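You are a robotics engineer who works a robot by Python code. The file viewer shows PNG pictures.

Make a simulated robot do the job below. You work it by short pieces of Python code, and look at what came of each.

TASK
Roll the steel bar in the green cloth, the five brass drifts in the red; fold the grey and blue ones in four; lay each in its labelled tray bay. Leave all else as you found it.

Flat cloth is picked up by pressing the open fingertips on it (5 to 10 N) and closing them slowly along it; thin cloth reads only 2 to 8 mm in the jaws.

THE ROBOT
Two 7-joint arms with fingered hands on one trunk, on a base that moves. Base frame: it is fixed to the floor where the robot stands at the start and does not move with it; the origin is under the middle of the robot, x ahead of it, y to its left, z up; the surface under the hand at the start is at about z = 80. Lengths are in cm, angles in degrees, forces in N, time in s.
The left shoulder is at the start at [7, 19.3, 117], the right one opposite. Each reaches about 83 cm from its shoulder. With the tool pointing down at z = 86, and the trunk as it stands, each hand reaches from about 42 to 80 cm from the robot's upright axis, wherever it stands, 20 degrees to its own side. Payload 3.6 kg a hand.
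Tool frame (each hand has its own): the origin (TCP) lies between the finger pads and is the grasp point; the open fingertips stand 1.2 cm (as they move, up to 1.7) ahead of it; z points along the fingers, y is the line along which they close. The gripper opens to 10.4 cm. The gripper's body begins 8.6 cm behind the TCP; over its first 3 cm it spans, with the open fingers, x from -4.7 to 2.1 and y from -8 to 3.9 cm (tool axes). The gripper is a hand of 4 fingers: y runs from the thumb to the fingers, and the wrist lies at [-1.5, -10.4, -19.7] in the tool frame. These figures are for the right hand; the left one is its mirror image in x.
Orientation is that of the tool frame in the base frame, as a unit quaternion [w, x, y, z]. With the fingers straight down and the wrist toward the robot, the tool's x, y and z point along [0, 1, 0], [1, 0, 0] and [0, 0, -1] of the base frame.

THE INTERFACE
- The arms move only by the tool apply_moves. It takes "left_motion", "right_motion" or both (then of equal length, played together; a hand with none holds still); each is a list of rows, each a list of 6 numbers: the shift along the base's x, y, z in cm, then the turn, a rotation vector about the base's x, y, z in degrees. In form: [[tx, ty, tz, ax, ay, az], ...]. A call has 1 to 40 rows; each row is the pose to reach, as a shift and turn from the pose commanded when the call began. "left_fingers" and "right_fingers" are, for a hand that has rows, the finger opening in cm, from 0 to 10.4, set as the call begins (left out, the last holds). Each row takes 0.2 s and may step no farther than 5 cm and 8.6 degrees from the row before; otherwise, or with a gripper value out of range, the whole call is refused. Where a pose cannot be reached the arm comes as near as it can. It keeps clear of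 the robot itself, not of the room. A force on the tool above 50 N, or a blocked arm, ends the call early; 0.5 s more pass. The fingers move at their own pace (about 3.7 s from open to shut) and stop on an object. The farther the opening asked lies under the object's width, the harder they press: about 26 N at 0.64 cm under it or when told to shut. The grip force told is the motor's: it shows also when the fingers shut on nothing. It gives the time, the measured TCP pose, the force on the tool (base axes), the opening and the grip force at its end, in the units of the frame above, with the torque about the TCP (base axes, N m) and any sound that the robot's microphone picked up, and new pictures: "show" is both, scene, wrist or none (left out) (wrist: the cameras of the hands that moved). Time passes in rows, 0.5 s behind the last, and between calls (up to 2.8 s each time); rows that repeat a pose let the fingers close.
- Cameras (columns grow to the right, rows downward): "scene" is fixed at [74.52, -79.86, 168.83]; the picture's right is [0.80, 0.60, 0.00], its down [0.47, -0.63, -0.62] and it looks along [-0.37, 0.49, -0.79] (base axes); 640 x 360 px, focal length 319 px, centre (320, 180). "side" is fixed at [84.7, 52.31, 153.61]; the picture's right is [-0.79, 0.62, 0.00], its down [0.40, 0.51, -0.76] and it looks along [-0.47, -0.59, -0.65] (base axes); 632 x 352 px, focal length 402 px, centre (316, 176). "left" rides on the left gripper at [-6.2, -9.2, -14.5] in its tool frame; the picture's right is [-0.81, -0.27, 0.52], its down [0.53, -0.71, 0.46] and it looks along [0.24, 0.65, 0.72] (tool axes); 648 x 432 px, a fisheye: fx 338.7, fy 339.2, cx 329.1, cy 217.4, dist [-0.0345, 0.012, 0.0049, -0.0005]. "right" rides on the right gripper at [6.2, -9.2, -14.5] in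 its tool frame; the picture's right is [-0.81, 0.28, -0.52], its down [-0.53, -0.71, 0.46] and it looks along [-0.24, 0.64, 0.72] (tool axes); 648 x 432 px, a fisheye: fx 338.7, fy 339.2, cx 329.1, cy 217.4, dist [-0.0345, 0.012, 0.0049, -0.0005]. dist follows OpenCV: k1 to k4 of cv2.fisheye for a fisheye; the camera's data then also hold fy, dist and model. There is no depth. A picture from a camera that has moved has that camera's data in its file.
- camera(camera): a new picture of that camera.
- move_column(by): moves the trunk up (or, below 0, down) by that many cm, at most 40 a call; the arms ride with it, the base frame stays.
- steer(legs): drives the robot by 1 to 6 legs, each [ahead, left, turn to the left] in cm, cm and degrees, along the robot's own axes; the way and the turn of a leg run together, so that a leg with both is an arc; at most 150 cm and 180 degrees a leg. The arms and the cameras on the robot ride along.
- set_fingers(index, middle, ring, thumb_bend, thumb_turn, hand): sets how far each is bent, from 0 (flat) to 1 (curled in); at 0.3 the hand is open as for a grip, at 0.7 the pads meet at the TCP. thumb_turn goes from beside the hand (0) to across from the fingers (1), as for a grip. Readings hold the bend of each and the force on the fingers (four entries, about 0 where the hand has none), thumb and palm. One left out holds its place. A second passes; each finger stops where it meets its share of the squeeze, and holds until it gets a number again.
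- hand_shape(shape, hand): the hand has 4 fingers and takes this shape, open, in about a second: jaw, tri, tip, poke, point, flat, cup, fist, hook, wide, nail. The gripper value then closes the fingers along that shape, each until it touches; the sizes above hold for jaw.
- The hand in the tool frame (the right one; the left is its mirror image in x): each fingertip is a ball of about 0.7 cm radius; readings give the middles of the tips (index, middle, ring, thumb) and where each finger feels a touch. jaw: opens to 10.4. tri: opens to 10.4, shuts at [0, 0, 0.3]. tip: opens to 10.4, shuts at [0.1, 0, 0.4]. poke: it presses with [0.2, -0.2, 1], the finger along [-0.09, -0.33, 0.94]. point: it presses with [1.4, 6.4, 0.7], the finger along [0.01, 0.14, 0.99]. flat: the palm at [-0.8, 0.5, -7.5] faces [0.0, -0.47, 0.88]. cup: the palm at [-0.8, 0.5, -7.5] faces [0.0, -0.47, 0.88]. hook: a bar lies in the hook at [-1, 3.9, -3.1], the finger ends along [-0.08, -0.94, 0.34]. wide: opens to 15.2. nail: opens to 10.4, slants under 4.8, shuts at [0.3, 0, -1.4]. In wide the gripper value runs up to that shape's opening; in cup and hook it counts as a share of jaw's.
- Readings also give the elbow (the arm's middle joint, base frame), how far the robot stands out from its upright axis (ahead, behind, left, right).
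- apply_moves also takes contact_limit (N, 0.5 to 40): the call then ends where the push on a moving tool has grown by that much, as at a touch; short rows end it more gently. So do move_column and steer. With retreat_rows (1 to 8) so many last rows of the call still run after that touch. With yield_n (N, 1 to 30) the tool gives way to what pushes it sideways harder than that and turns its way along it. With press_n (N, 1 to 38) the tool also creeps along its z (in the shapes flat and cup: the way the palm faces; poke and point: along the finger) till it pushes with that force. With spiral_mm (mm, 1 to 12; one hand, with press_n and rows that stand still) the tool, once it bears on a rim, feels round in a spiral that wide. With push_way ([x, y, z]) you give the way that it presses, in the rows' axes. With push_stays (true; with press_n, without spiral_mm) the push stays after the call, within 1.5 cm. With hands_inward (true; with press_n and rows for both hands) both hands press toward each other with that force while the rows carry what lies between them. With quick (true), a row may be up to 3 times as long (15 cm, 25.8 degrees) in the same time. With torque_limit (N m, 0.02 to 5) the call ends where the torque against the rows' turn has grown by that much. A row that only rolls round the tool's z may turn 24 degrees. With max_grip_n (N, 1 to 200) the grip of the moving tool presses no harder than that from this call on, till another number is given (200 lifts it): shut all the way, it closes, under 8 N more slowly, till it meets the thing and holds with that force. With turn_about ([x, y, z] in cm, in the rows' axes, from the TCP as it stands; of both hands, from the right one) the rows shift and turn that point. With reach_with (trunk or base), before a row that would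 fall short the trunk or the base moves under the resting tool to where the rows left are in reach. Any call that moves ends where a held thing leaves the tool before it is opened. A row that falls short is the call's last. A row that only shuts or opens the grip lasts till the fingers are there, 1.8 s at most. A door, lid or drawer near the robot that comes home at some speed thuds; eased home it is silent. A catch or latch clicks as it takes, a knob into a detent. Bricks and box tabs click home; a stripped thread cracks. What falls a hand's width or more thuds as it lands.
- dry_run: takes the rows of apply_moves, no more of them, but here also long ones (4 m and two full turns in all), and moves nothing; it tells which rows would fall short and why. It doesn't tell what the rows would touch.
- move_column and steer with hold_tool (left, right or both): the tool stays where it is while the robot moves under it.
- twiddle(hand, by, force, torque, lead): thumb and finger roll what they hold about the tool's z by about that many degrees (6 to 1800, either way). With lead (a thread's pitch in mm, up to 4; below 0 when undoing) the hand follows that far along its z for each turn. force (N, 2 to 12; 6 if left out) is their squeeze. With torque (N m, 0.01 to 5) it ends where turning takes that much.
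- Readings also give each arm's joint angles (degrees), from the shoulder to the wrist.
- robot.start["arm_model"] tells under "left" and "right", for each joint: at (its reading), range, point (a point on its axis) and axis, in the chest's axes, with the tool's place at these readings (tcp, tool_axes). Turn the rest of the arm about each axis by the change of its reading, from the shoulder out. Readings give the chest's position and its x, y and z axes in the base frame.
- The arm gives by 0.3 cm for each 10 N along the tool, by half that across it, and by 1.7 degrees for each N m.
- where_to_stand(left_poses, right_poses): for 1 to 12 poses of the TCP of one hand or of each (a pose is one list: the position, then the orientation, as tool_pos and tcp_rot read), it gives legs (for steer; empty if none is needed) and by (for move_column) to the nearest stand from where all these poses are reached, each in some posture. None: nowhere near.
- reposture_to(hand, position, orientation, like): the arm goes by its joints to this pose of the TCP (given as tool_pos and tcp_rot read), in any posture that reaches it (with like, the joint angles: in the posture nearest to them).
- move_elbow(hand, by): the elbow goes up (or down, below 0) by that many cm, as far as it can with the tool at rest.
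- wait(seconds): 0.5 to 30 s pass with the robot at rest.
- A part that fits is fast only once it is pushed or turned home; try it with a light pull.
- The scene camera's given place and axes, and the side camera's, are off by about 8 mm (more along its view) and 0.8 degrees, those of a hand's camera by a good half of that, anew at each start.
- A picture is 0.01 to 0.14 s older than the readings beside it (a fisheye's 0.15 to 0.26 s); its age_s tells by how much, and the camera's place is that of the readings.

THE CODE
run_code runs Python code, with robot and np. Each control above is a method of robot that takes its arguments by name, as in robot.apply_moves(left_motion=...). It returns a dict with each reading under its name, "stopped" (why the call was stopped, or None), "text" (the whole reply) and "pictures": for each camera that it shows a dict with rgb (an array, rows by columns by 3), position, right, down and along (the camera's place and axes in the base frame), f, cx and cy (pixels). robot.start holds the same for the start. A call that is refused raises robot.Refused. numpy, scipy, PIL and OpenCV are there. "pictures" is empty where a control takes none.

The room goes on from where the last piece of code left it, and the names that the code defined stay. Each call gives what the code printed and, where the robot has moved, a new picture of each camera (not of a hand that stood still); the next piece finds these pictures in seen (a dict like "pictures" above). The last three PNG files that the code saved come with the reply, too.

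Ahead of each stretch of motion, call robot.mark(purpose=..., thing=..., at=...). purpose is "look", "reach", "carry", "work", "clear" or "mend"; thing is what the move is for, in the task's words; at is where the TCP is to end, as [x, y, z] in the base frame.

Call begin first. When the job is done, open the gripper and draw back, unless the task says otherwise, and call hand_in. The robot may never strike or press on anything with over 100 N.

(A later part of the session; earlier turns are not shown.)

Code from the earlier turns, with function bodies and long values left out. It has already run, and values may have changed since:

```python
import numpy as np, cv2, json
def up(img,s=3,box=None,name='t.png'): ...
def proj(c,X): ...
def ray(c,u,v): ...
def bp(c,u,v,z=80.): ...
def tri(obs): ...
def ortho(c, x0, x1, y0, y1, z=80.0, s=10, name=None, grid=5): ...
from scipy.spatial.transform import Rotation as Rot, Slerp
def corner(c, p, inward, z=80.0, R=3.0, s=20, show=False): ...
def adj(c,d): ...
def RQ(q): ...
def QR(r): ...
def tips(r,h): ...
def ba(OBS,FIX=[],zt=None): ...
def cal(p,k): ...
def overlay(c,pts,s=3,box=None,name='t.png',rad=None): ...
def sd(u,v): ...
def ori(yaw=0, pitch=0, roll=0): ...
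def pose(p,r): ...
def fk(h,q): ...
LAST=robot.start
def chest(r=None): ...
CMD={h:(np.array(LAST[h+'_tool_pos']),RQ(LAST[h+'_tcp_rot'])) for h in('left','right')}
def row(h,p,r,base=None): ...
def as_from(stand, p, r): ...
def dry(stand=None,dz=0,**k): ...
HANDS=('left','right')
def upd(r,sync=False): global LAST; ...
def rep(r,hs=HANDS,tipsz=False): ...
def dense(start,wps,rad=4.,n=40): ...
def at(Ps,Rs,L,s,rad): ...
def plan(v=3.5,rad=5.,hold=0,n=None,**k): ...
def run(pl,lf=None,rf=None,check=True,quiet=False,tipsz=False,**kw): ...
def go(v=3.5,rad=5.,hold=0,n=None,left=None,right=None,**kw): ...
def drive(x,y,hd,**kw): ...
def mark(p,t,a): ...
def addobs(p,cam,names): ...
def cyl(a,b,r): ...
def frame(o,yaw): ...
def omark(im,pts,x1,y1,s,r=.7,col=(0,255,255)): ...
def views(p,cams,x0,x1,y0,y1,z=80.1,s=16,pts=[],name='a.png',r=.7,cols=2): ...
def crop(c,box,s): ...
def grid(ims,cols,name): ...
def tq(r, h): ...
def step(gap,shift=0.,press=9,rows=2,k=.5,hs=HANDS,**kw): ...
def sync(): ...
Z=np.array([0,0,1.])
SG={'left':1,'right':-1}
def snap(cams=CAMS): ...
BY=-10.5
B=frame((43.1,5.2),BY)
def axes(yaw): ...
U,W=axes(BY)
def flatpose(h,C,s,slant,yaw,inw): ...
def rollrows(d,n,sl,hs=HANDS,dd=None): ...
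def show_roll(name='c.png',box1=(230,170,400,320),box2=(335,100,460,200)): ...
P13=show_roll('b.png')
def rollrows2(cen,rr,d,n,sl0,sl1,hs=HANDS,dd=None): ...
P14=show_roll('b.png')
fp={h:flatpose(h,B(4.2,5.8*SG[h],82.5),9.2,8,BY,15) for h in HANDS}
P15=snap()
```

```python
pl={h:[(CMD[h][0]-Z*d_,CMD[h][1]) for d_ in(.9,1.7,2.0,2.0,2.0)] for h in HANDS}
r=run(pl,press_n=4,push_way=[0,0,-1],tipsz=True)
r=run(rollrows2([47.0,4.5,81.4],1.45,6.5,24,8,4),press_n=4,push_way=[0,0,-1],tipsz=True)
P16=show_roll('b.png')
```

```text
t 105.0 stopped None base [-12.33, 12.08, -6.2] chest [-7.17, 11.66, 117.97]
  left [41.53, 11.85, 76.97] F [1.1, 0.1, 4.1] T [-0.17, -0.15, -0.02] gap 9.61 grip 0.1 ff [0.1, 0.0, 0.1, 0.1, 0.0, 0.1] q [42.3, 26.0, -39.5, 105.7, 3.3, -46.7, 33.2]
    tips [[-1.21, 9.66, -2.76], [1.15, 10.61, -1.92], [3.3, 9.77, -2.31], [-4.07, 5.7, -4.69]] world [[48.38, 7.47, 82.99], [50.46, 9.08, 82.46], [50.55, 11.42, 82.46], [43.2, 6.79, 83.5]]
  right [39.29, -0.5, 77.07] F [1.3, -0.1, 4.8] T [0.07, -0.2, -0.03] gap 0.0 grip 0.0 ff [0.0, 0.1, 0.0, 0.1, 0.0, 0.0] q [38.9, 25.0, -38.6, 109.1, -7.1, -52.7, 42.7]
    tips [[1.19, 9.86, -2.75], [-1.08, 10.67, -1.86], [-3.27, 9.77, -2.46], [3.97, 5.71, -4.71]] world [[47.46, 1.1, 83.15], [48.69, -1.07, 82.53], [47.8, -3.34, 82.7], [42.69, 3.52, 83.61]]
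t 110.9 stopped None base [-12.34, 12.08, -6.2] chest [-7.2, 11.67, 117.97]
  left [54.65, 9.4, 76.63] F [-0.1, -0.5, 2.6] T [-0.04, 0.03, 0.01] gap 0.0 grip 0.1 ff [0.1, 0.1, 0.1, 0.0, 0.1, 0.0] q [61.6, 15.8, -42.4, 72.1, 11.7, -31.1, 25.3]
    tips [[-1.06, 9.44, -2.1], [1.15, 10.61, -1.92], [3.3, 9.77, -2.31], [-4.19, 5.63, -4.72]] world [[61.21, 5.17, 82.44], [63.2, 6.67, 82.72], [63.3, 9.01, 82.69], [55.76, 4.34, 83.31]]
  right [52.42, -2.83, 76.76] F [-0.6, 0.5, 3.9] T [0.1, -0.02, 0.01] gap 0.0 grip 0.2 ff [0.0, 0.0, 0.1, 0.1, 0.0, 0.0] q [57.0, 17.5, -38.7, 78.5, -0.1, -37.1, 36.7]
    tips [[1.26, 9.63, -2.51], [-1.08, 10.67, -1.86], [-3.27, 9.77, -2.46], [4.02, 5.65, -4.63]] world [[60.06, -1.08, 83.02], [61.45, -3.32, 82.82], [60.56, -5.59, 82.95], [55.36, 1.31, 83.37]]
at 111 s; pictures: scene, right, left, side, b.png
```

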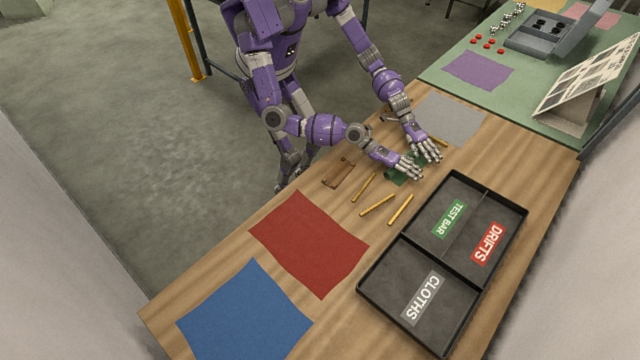

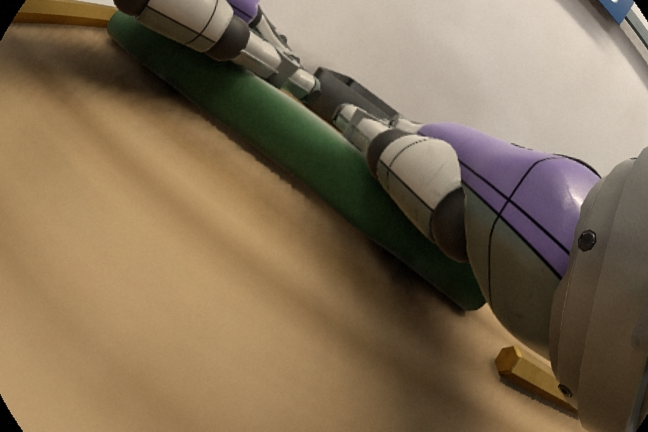

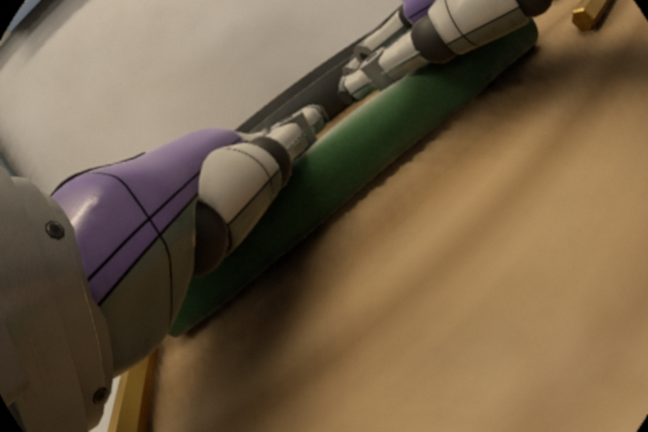

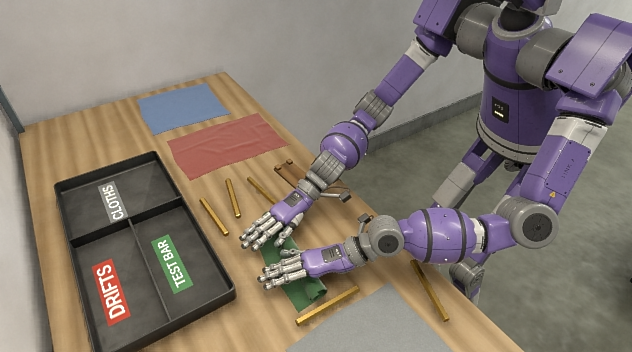

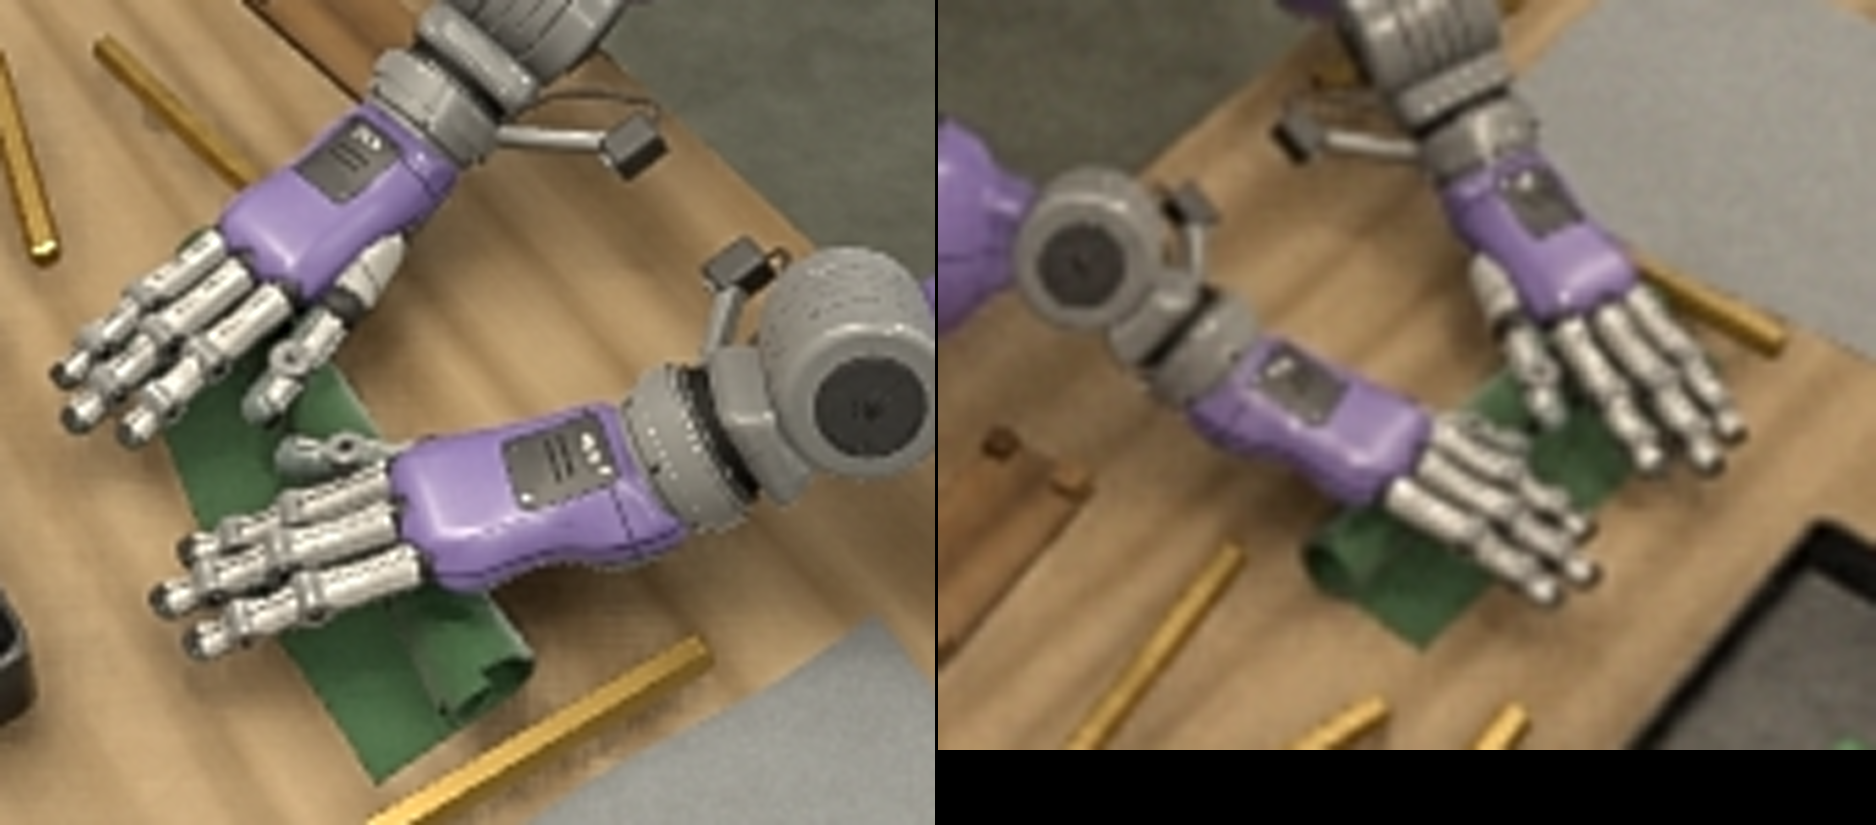

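```python
fp={h:flatpose(h,B(10.8,5.5*SG[h],82.4),10.8,6,BY,15) for h in HANDS}
mark('work','green cloth',fp['right'][0]+12*U)
r=go(left=[(CMD['left'][0]+2*Z,CMD['left'][1]),(fp['left'][0]+1.8*Z,fp['left'][1])],right=[(CMD['right'][0]+2*Z,CMD['right'][1]),(fp['right'][0]+1.8*Z,fp['right'][1])],v=2,rad=1,tipsz=True)
sync()
P17=snap()
views(P17,['side','scene'],42,72,-14,24,z=81.4,s=24,name='b.png',pts=np.concatenate([tips(LAST,h) for h in HANDS]))
```

```text
t 113.0 stopped None base [-12.33, 12.08, -6.2] chest [-7.14, 11.66, 117.96]
  left [46.71, 11.09, 78.82] F [0.2, 0.1, -0.2] T [-0.01, 0.02, -0.01] gap 0.0 grip 0.0 ff [0.1, 0.1, 0.0, 0.0, 0.1, 0.0] q [49.7, 22.6, -38.8, 97.6, 7.0, -45.2, 29.6]
    tips [[-1.06, 9.44, -2.1], [1.15, 10.61, -1.92], [3.3, 9.77, -2.31], [-4.0, 5.6, -4.72]] world [[53.52, 6.9, 84.36], [55.5, 8.42, 84.58], [55.57, 10.76, 84.57], [48.17, 6.18, 85.41]]
  right [44.35, -1.66, 78.76] F [-0.4, 0.0, 0.2] T [0.01, 0.0, 0.0] gap 0.0 grip 0.0 ff [0.0, 0.0, 0.1, 0.1, 0.0, 0.0] q [45.8, 22.7, -36.8, 101.8, -2.4, -50.5, 38.3]
    tips [[1.26, 9.63, -2.51], [-1.08, 10.67, -1.86], [-3.27, 9.77, -2.46], [4.01, 5.67, -4.68]] world [[52.22, 0.06, 84.73], [53.6, -2.18, 84.47], [52.71, -4.45, 84.64], [47.55, 2.45, 85.32]]
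at 113 s; pictures: scene, right, left, side, b.png
```

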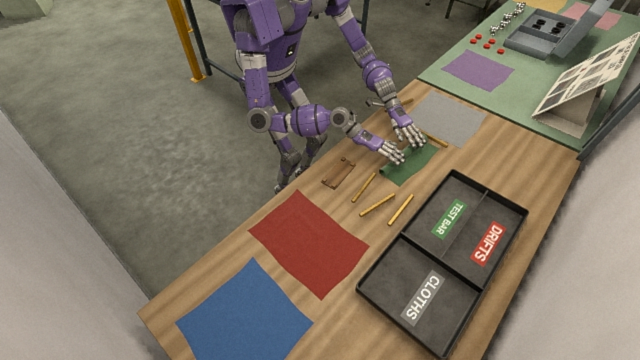

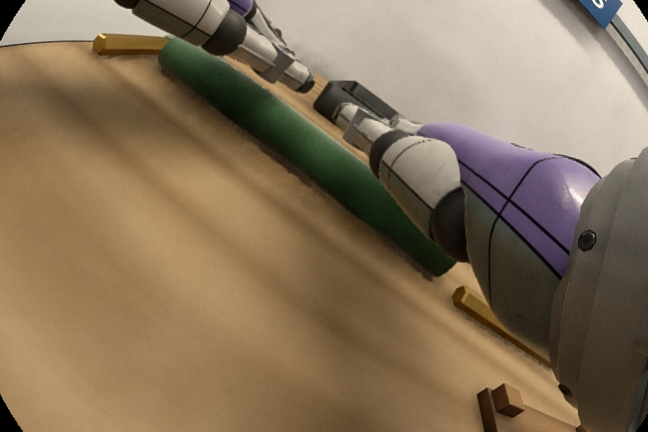

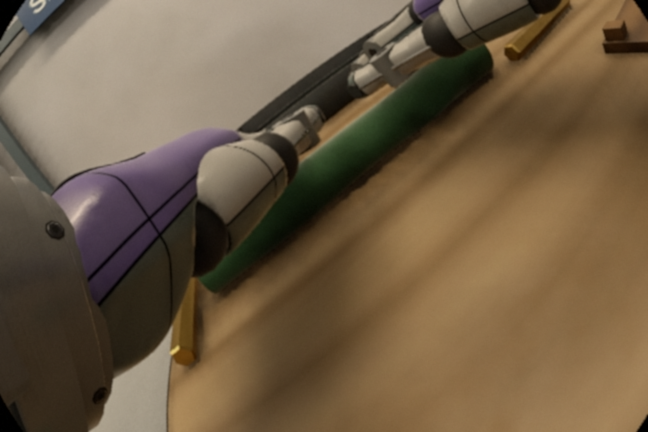

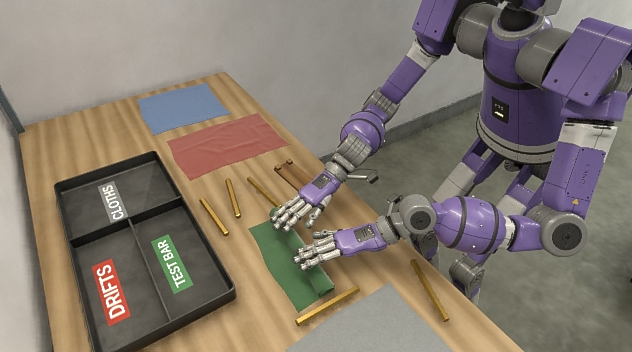

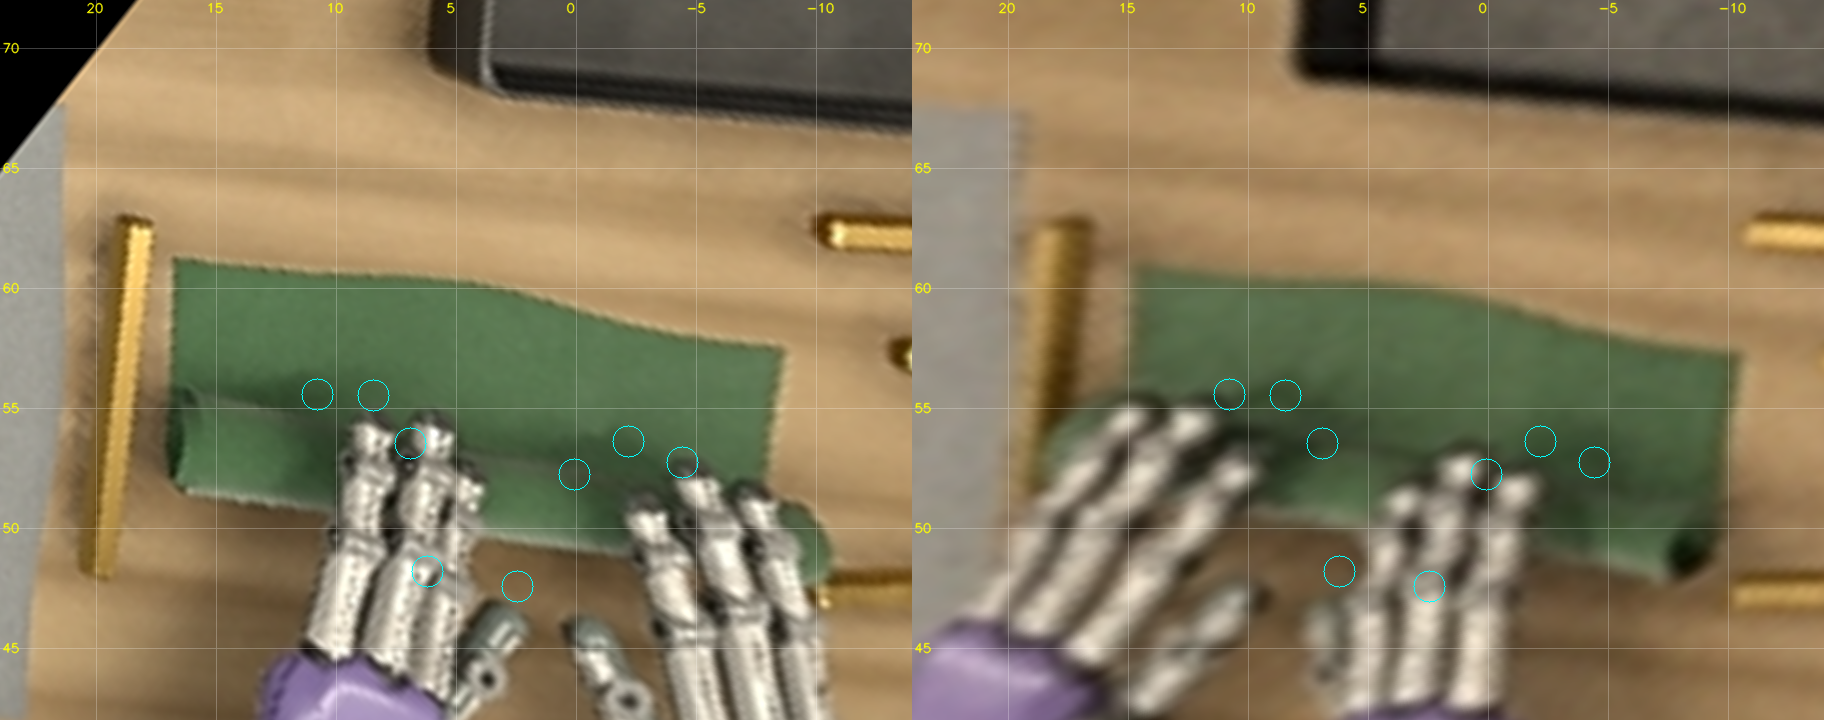

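```python
pl={h:[(CMD[h][0]-Z*d_-U*b_,CMD[h][1]) for b_,d_ in((1.3,.1),(2.1,.7),(2.2,1.4),(2.2,1.7),(2.2,1.7),(2.2,1.7))] for h in HANDS}
r=run(pl,press_n=4,push_way=[0,0,-1],tipsz=True)
pl=rollrows2([51.7,3.6,81.4],1.45,7.1,26,6,1)
print([ (pl[h][-1][0]+pl[h][-1][1].apply(np.array(LAST[h+'_fingertips']))).round(1).tolist() for h in HANDS])
r=run(pl,press_n=4.5,push_way=[0,0,-1],tipsz=True)
P18=show_roll('b.png')
```

```text
t 114.7 stopped None base [-12.33, 12.08, -6.2] chest [-7.21, 11.67, 117.97]
  left [44.59, 11.47, 77.08] F [0.5, 0.4, 3.8] T [-0.11, -0.23, -0.02] gap 0.0 grip 0.1 ff [0.0, 0.0, 0.1, 0.0, 0.0, 0.0] q [44.7, 23.0, -38.0, 99.6, 3.3, -42.6, 30.8]
    tips [[-1.23, 9.84, -2.6], [1.12, 10.6, -2.01], [3.29, 9.83, -2.46], [-4.0, 5.6, -4.72]] world [[51.42, 7.11, 83.35], [53.26, 8.84, 83.05], [53.37, 11.18, 83.11], [45.97, 6.6, 83.71]]
  right [42.34, -1.2, 77.16] F [0.3, -0.4, 6.5] T [-0.02, -0.47, 0.01] gap 0.0 grip 0.0 ff [0.1, 0.0, 0.0, 0.0, 0.0, 0.0] q [40.9, 22.5, -36.3, 103.3, -7.2, -47.7, 40.0]
    tips [[1.11, 9.72, -2.48], [-1.09, 10.6, -2.06], [-3.31, 9.83, -2.55], [4.01, 5.67, -4.68]] world [[50.2, 0.36, 83.3], [51.33, -1.76, 83.21], [50.6, -4.05, 83.31], [45.41, 2.9, 83.79]]
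[[[65.3, 4.5, 83.1], [67.2, 6.3, 83.0], [67.3, 8.6, 83.0], [59.9, 4.0, 83.0]], [[64.1, -2.2, 83.1], [65.3, -4.3, 83.1], [64.5, -6.6, 83.2], [59.3, 0.3, 83.1]]]
t 120.8 stopped None base [-12.33, 12.08, -6.2] chest [-7.25, 11.68, 117.97]
  left [59.01, 8.73, 76.72] F [0.3, -0.3, 4.9] T [-0.13, 0.1, -0.07] gap 9.61 grip 0.1 ff [0.0, 0.0, 0.0, 0.0, 0.0, 0.1] q [68.3, 11.1, -43.2, 56.7, 13.9, -21.5, 22.1]
    tips [[-1.04, 9.58, -2.37], [1.15, 10.53, -1.88], [3.37, 9.76, -2.39], [-3.59, 5.82, -4.65]] world [[65.29, 4.63, 83.21], [67.2, 6.15, 83.2], [67.32, 8.55, 83.3], [60.24, 4.21, 83.53]]
  right [56.74, -3.71, 76.87] F [-0.7, 1.3, 6.5] T [0.13, -0.02, -0.03] gap 0.0 grip 0.1 ff [0.0, 0.0, 0.1, 0.1, 0.1, 0.1] q [62.3, 13.1, -37.1, 65.3, -1.1, -28.1, 34.4]
    tips [[1.13, 9.61, -2.38], [-0.96, 10.58, -1.88], [-3.17, 9.79, -2.37], [4.13, 5.6, -4.6]] world [[64.06, -2.02, 83.41], [65.31, -4.02, 83.41], [64.56, -6.3, 83.47], [59.26, 0.61, 83.54]]
at 121 s; pictures: scene, right, left, side, b.png
```

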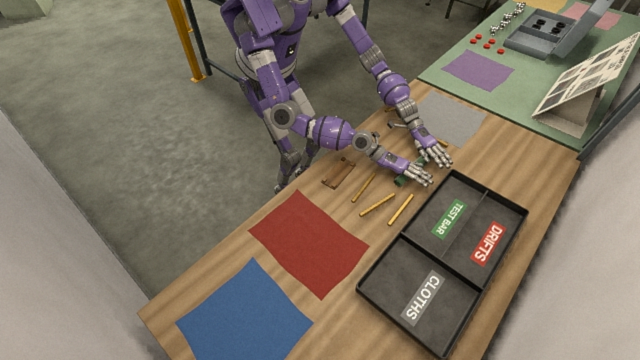

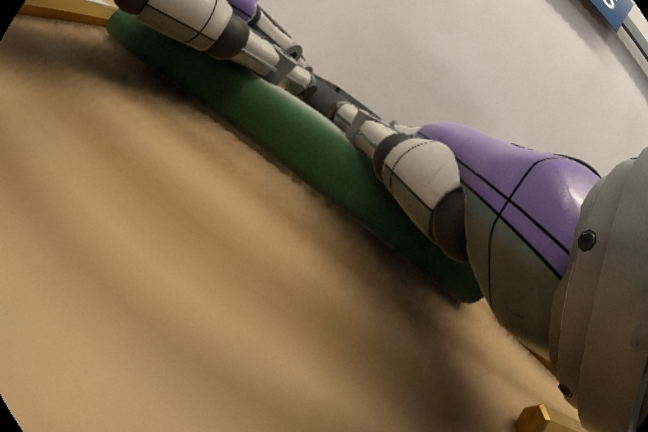

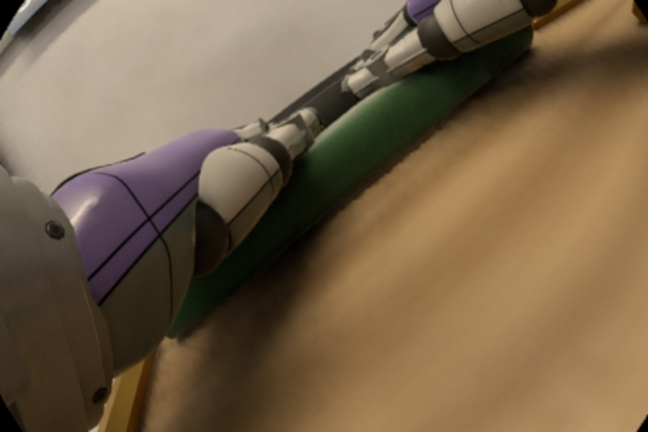

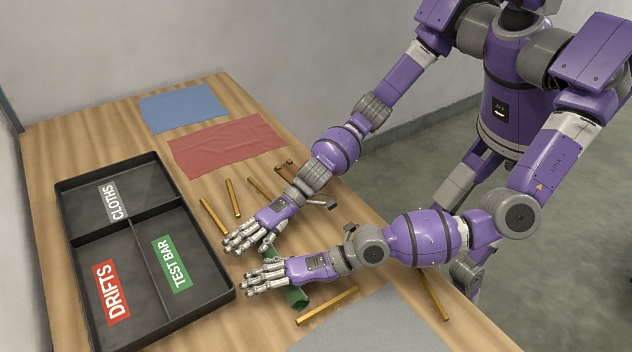

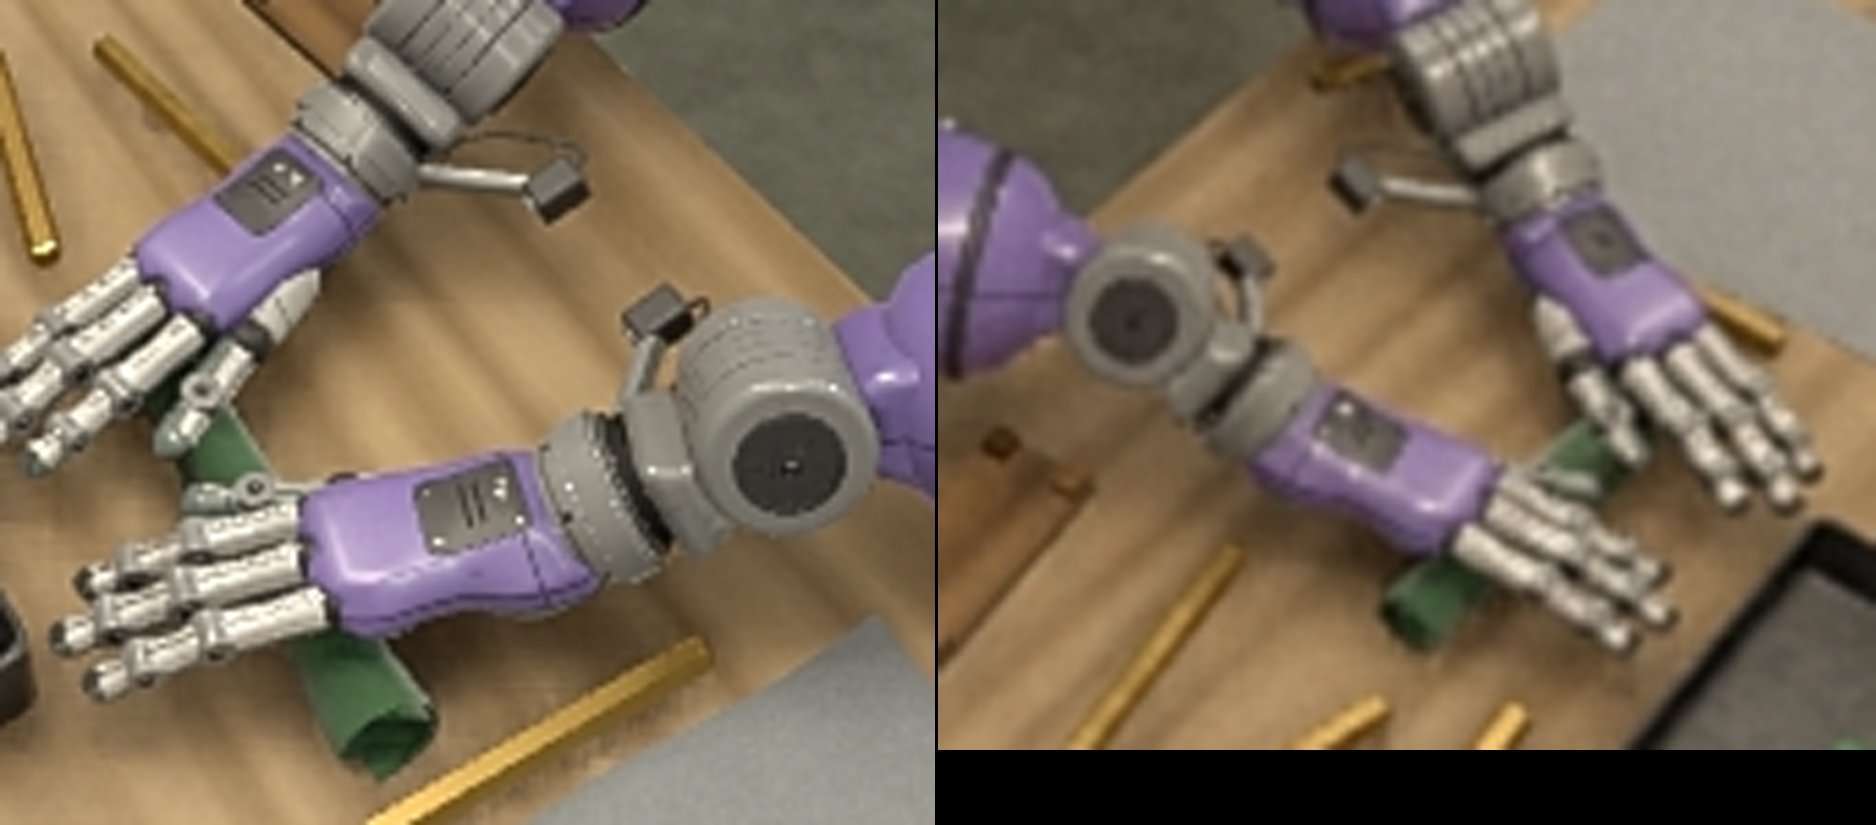

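```python
mark('clear','green cloth',[58.3,2.3,88])
pl={h:[(CMD[h][0]+Z*d_,CMD[h][1]) for d_ in(.2,.45,.8,1.5,2.6)] for h in HANDS}
r=run(pl,quiet=True);sync()
mark('reach','green roll and brass drift',[58.3,2.3,81.3])
r=go(left=[(CMD['left'][0]+[-6,6,6],ori(-25,18)),([36.3,29.3,87],ori(-24.3,0))],right=[(CMD['right'][0]+[0,1,5.5],ori(0,18)),([57.8,2.3,88],ori(-10.5,5))],v=3.2)
for h in HANDS:
    r=robot.hand_shape(shape='jaw',hand=h);upd(r)
rep(r,HANDS,True);sync()
P19=snap()
views(P19,['side','scene','right'],46,72,-16,22,z=81.5,s=22,name='b.png')
views(P19,['left','side'],28,46,16,42,z=80.7,s=30,name='a.png')
```

```text
t 125.4 stopped None base [-12.33, 12.08, -6.2] chest [-7.14, 11.66, 117.96]
  left [36.26, 29.21, 87.0] F [0.2, -0.1, 0.2] T [0.02, 0.03, 0.0] gap 9.61 grip 0.1 ff [0.1, 0.0, 0.0, 0.0, 0.0, 0.1] q [48.9, 59.8, -29.6, 125.8, 46.0, -69.0, 29.8]
  right [57.82, 2.37, 88.04] F [-0.5, 0.1, 0.0] T [-0.01, -0.05, 0.0] gap 0.0 grip 0.2 ff [0.0, 0.0, 0.1, 0.1, 0.0, 0.1] q [83.1, -1.2, -36.2, 59.0, 4.6, -72.2, 37.3]
t 127.3 stopped None base [-12.34, 12.08, -6.2] chest [-7.14, 11.66, 117.96]
  left [36.29, 29.2, 86.99] F [0.3, 0.0, 0.1] T [0.01, 0.04, -0.01] gap 10.4 grip 0.1 ff [0.0, 0.1, 0.0, 0.0, 0.0, 0.0] q [49.0, 59.8, -29.7, 125.7, 46.0, -69.1, 29.8]
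    tips [[-0.6, 5.93, 0.25], [1.09, 5.86, 0.49], [2.69, 5.94, 0.04], [-0.04, -6.01, 0.25]] world [[41.46, 26.23, 86.75], [42.09, 27.8, 86.51], [42.81, 29.23, 86.96], [30.79, 31.62, 86.73]]
  right [57.82, 2.34, 88.03] F [-0.5, 0.1, 0.0] T [-0.02, -0.05, -0.01] gap 9.94 grip 0.1 ff [0.0, 0.0, 0.0, 0.1, 0.1, 0.0] q [83.1, -1.2, -36.2, 59.1, 4.6, -72.1, 37.3]
    tips [[0.57, 5.75, 0.29], [-1.12, 6.26, 0.36], [-2.75, 6.81, -0.32], [0.83, -5.31, 0.37]] world [[63.58, 1.85, 88.25], [63.78, 0.1, 88.22], [63.96, -1.59, 88.95], [52.8, 4.11, 87.19]]
at 127 s; pictures: scene, right, left, side, b.png, a.png
```

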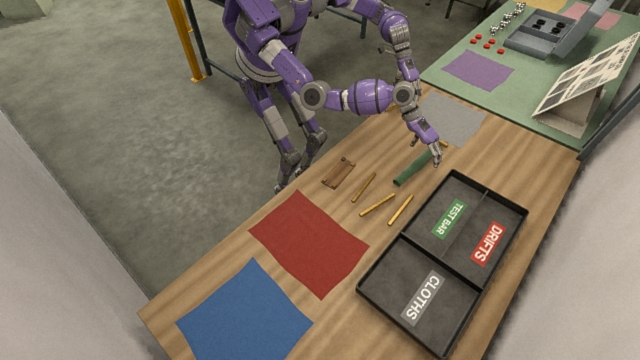

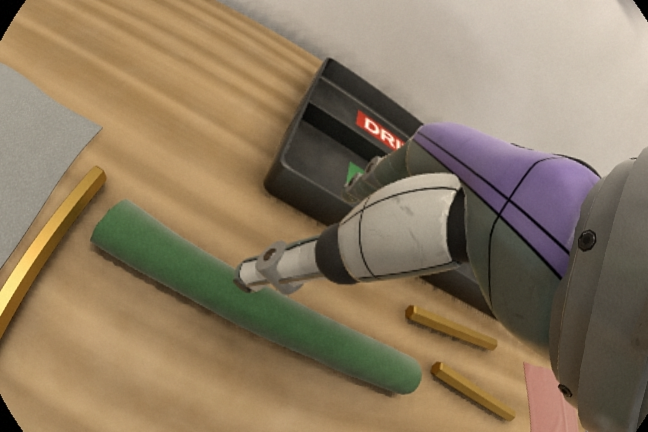

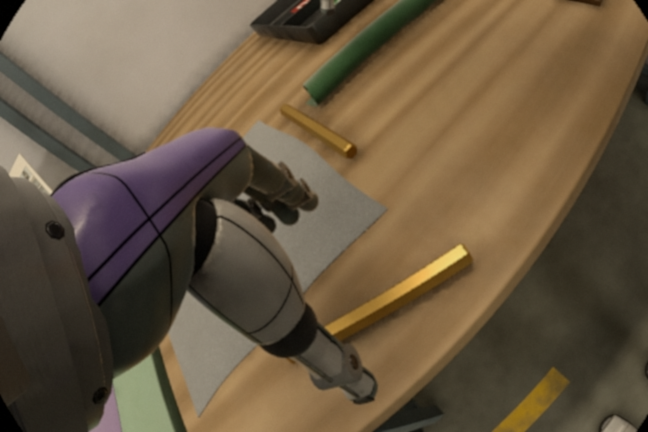

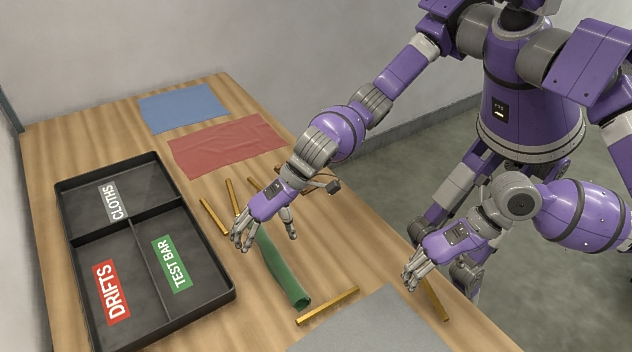

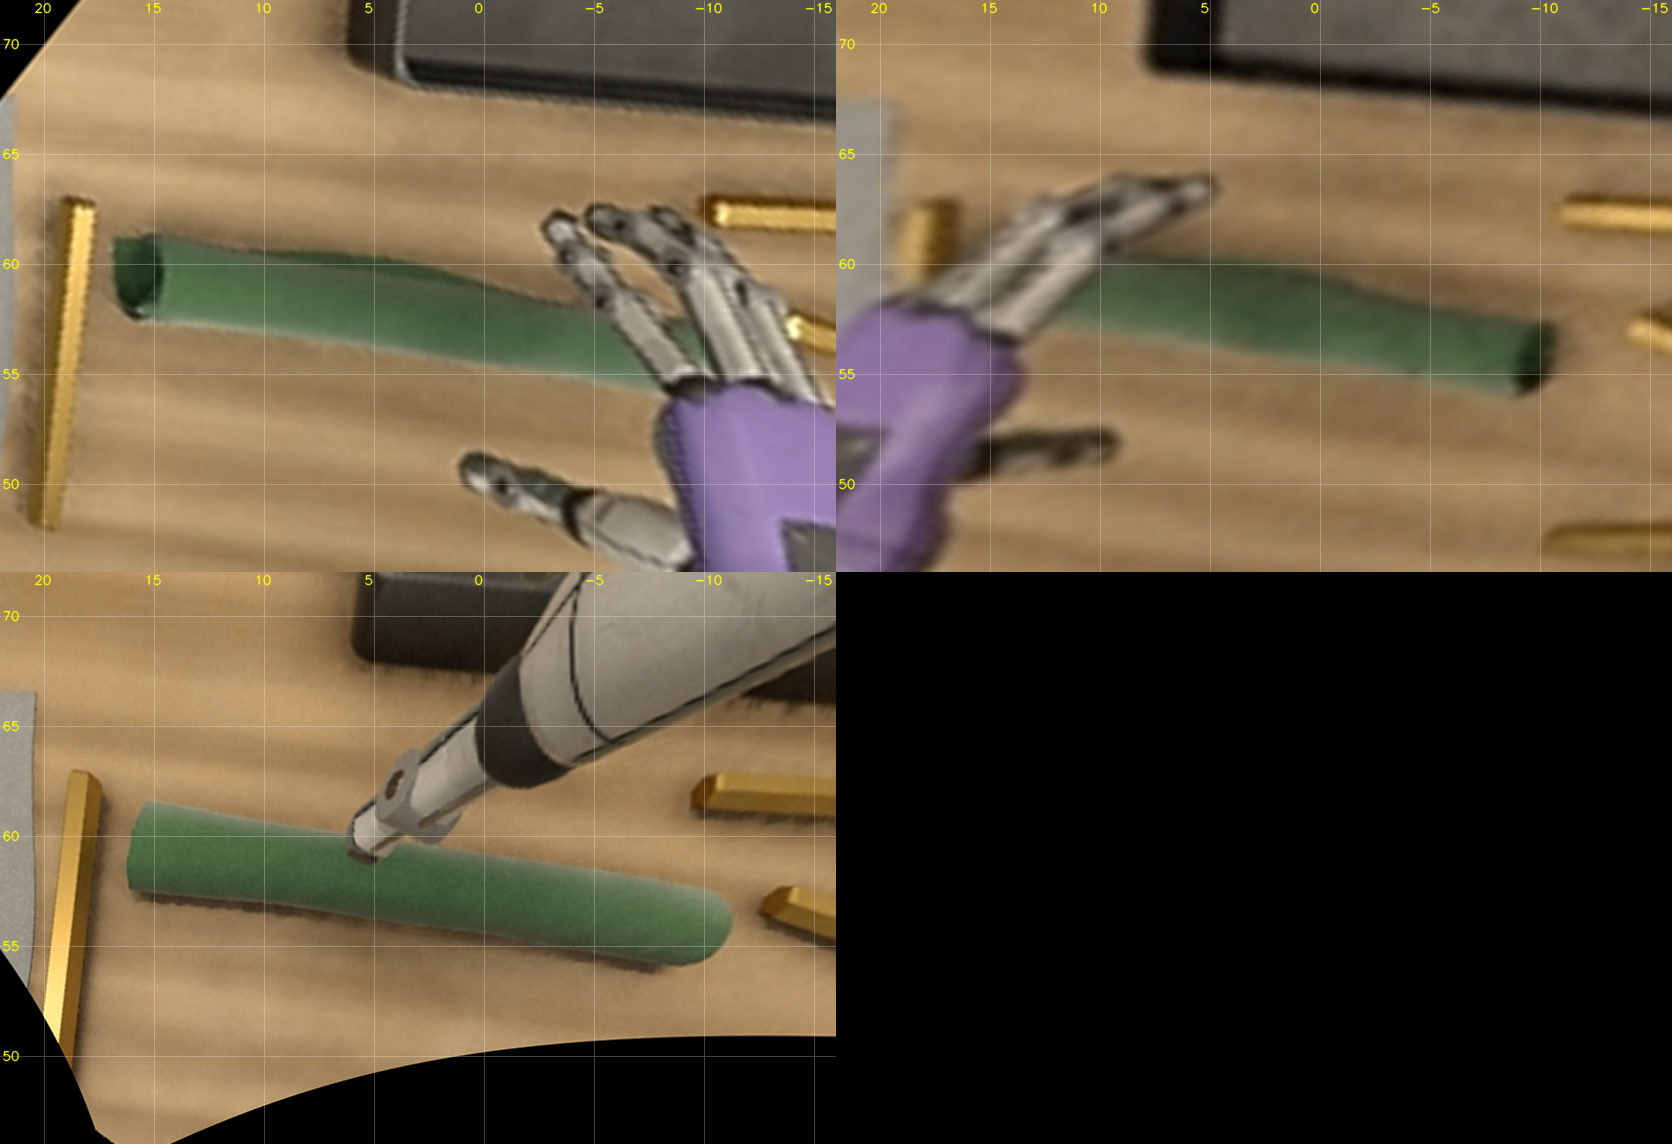

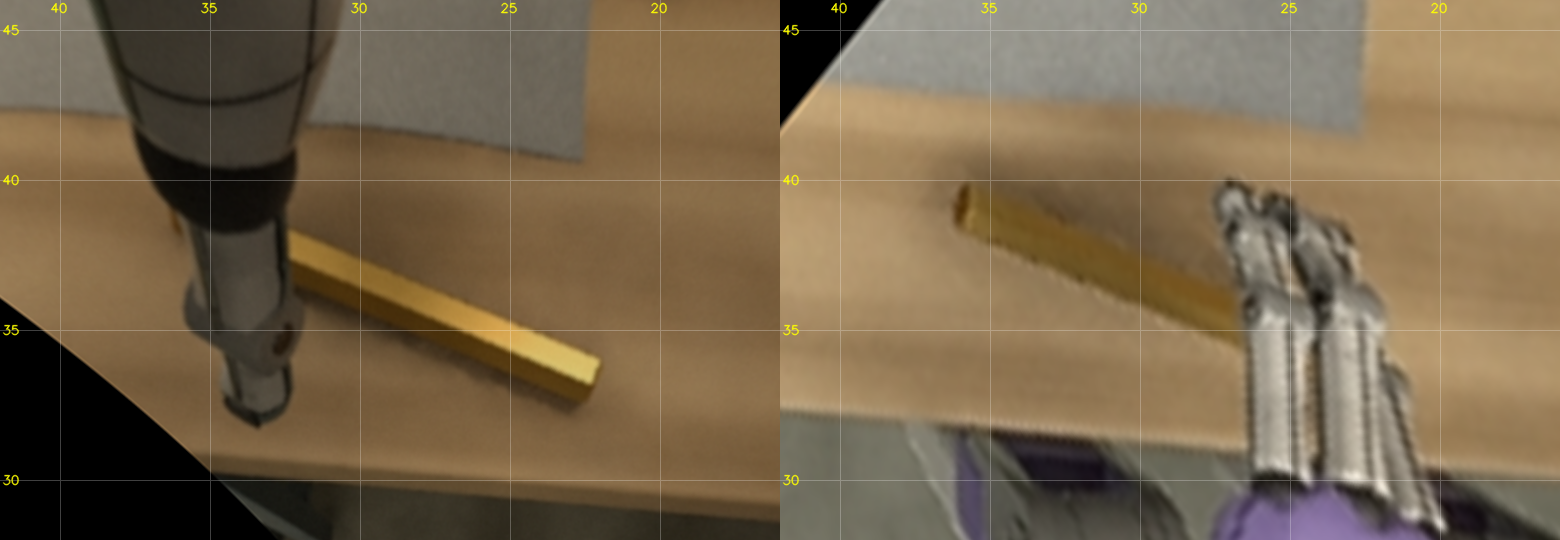

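```python
r=robot.hand_shape(shape='nail',hand='left');upd(r);print(r['left_fingertips'],r['left_finger_gap'])
D5=np.array([36.15,29.15,80.65]);D5Y=-23.3
RG=np.array([57.75,3.0,81.25])
r=go(left=[(np.array([36.15,29.15,83.2]),ori(D5Y))],right=[(RG+[0,0,3.2],ori(-8.5))],n=10,lf=2.5,rf=5.4,tipsz=True,max_grip_n=200)
r=robot.wait(seconds=.6);upd(r);rep(r,HANDS,True);sync()
P20=snap()
views(P20,['left','side'],28,46,16,42,z=80.65,s=30,name='a.png',pts=tips(LAST,'left'))
views(P20,['right','side'],48,66,-14,20,z=81.5,s=26,name='b.png',pts=tips(LAST,'right'))
```

```text
[[-0.17, 5.69, 0.29], [0.92, -0.4, -4.36], [2.55, -0.74, -5.14], [-0.04, -6.01, 0.25]] 10.19
t 130.7 stopped None base [-12.34, 12.08, -6.2] chest [-7.13, 11.66, 117.9]
  left [36.18, 29.25, 83.16] F [0.3, 0.0, 0.3] T [0.01, 0.06, -0.01] gap 2.38 grip 0.1 ff [0.0, 0.0, 0.0, 0.0, 0.0, 0.0] q [44.9, 58.2, -31.3, 122.9, 41.0, -64.4, 29.8]
    tips [[-0.22, 1.86, -1.33], [0.87, -0.41, -4.62], [2.52, -0.72, -5.52], [-0.19, -1.99, -1.39]] world [[37.8, 28.31, 84.49], [36.15, 30.22, 87.78], [36.52, 31.86, 88.68], [34.28, 29.87, 84.55]]
  right [57.73, 3.01, 84.45] F [-0.4, -0.1, 0.0] T [0.02, -0.05, 0.01] gap 5.36 grip 0.0 ff [0.0, 0.1, 0.0, 0.1, 0.0, 0.0] q [87.5, -0.7, -45.1, 48.5, 15.1, -67.1, 38.8]
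    tips [[0.57, 3.44, 0.42], [-1.06, 3.43, 0.43], [-2.74, 3.54, 0.09], [-0.03, -3.52, 0.27]] world [[61.22, 3.05, 84.03], [60.96, 1.44, 84.03], [60.81, -0.24, 84.37], [54.25, 3.52, 84.17]]
t 131.3 stopped None base [-12.34, 12.08, -6.2] chest [-7.13, 11.66, 117.9]
  left [36.18, 29.25, 83.15] F [0.2, -0.1, 0.4] T [0.02, 0.05, 0.0] gap 2.45 grip 0.1 ff [0.0, 0.1, 0.0, 0.1, 0.0, 0.1] q [44.9, 58.2, -31.3, 122.9, 41.0, -64.4, 29.8]
    tips [[-0.17, 2.05, -1.46], [0.87, -0.41, -4.62], [2.52, -0.72, -5.52], [-0.2, -2.0, -1.41]] world [[37.99, 28.28, 84.61], [36.16, 30.22, 87.77], [36.53, 31.85, 88.67], [34.27, 29.87, 84.56]]
  right [57.73, 2.99, 84.42] F [-0.5, 0.0, 0.2] T [0.0, -0.05, 0.0] gap 5.36 grip 0.1 ff [0.0, 0.0, 0.0, 0.0, 0.1, 0.1] q [87.5, -0.7, -45.0, 48.5, 15.1, -67.1, 38.8]
    tips [[0.57, 3.44, 0.42], [-1.06, 3.43, 0.43], [-2.74, 3.54, 0.09], [-0.03, -3.52, 0.27]] world [[61.22, 3.03, 84.0], [60.96, 1.42, 84.0], [60.81, -0.26, 84.34], [54.25, 3.5, 84.14]]
at 131 s; pictures: scene, right, left, side, a.png, b.png
```

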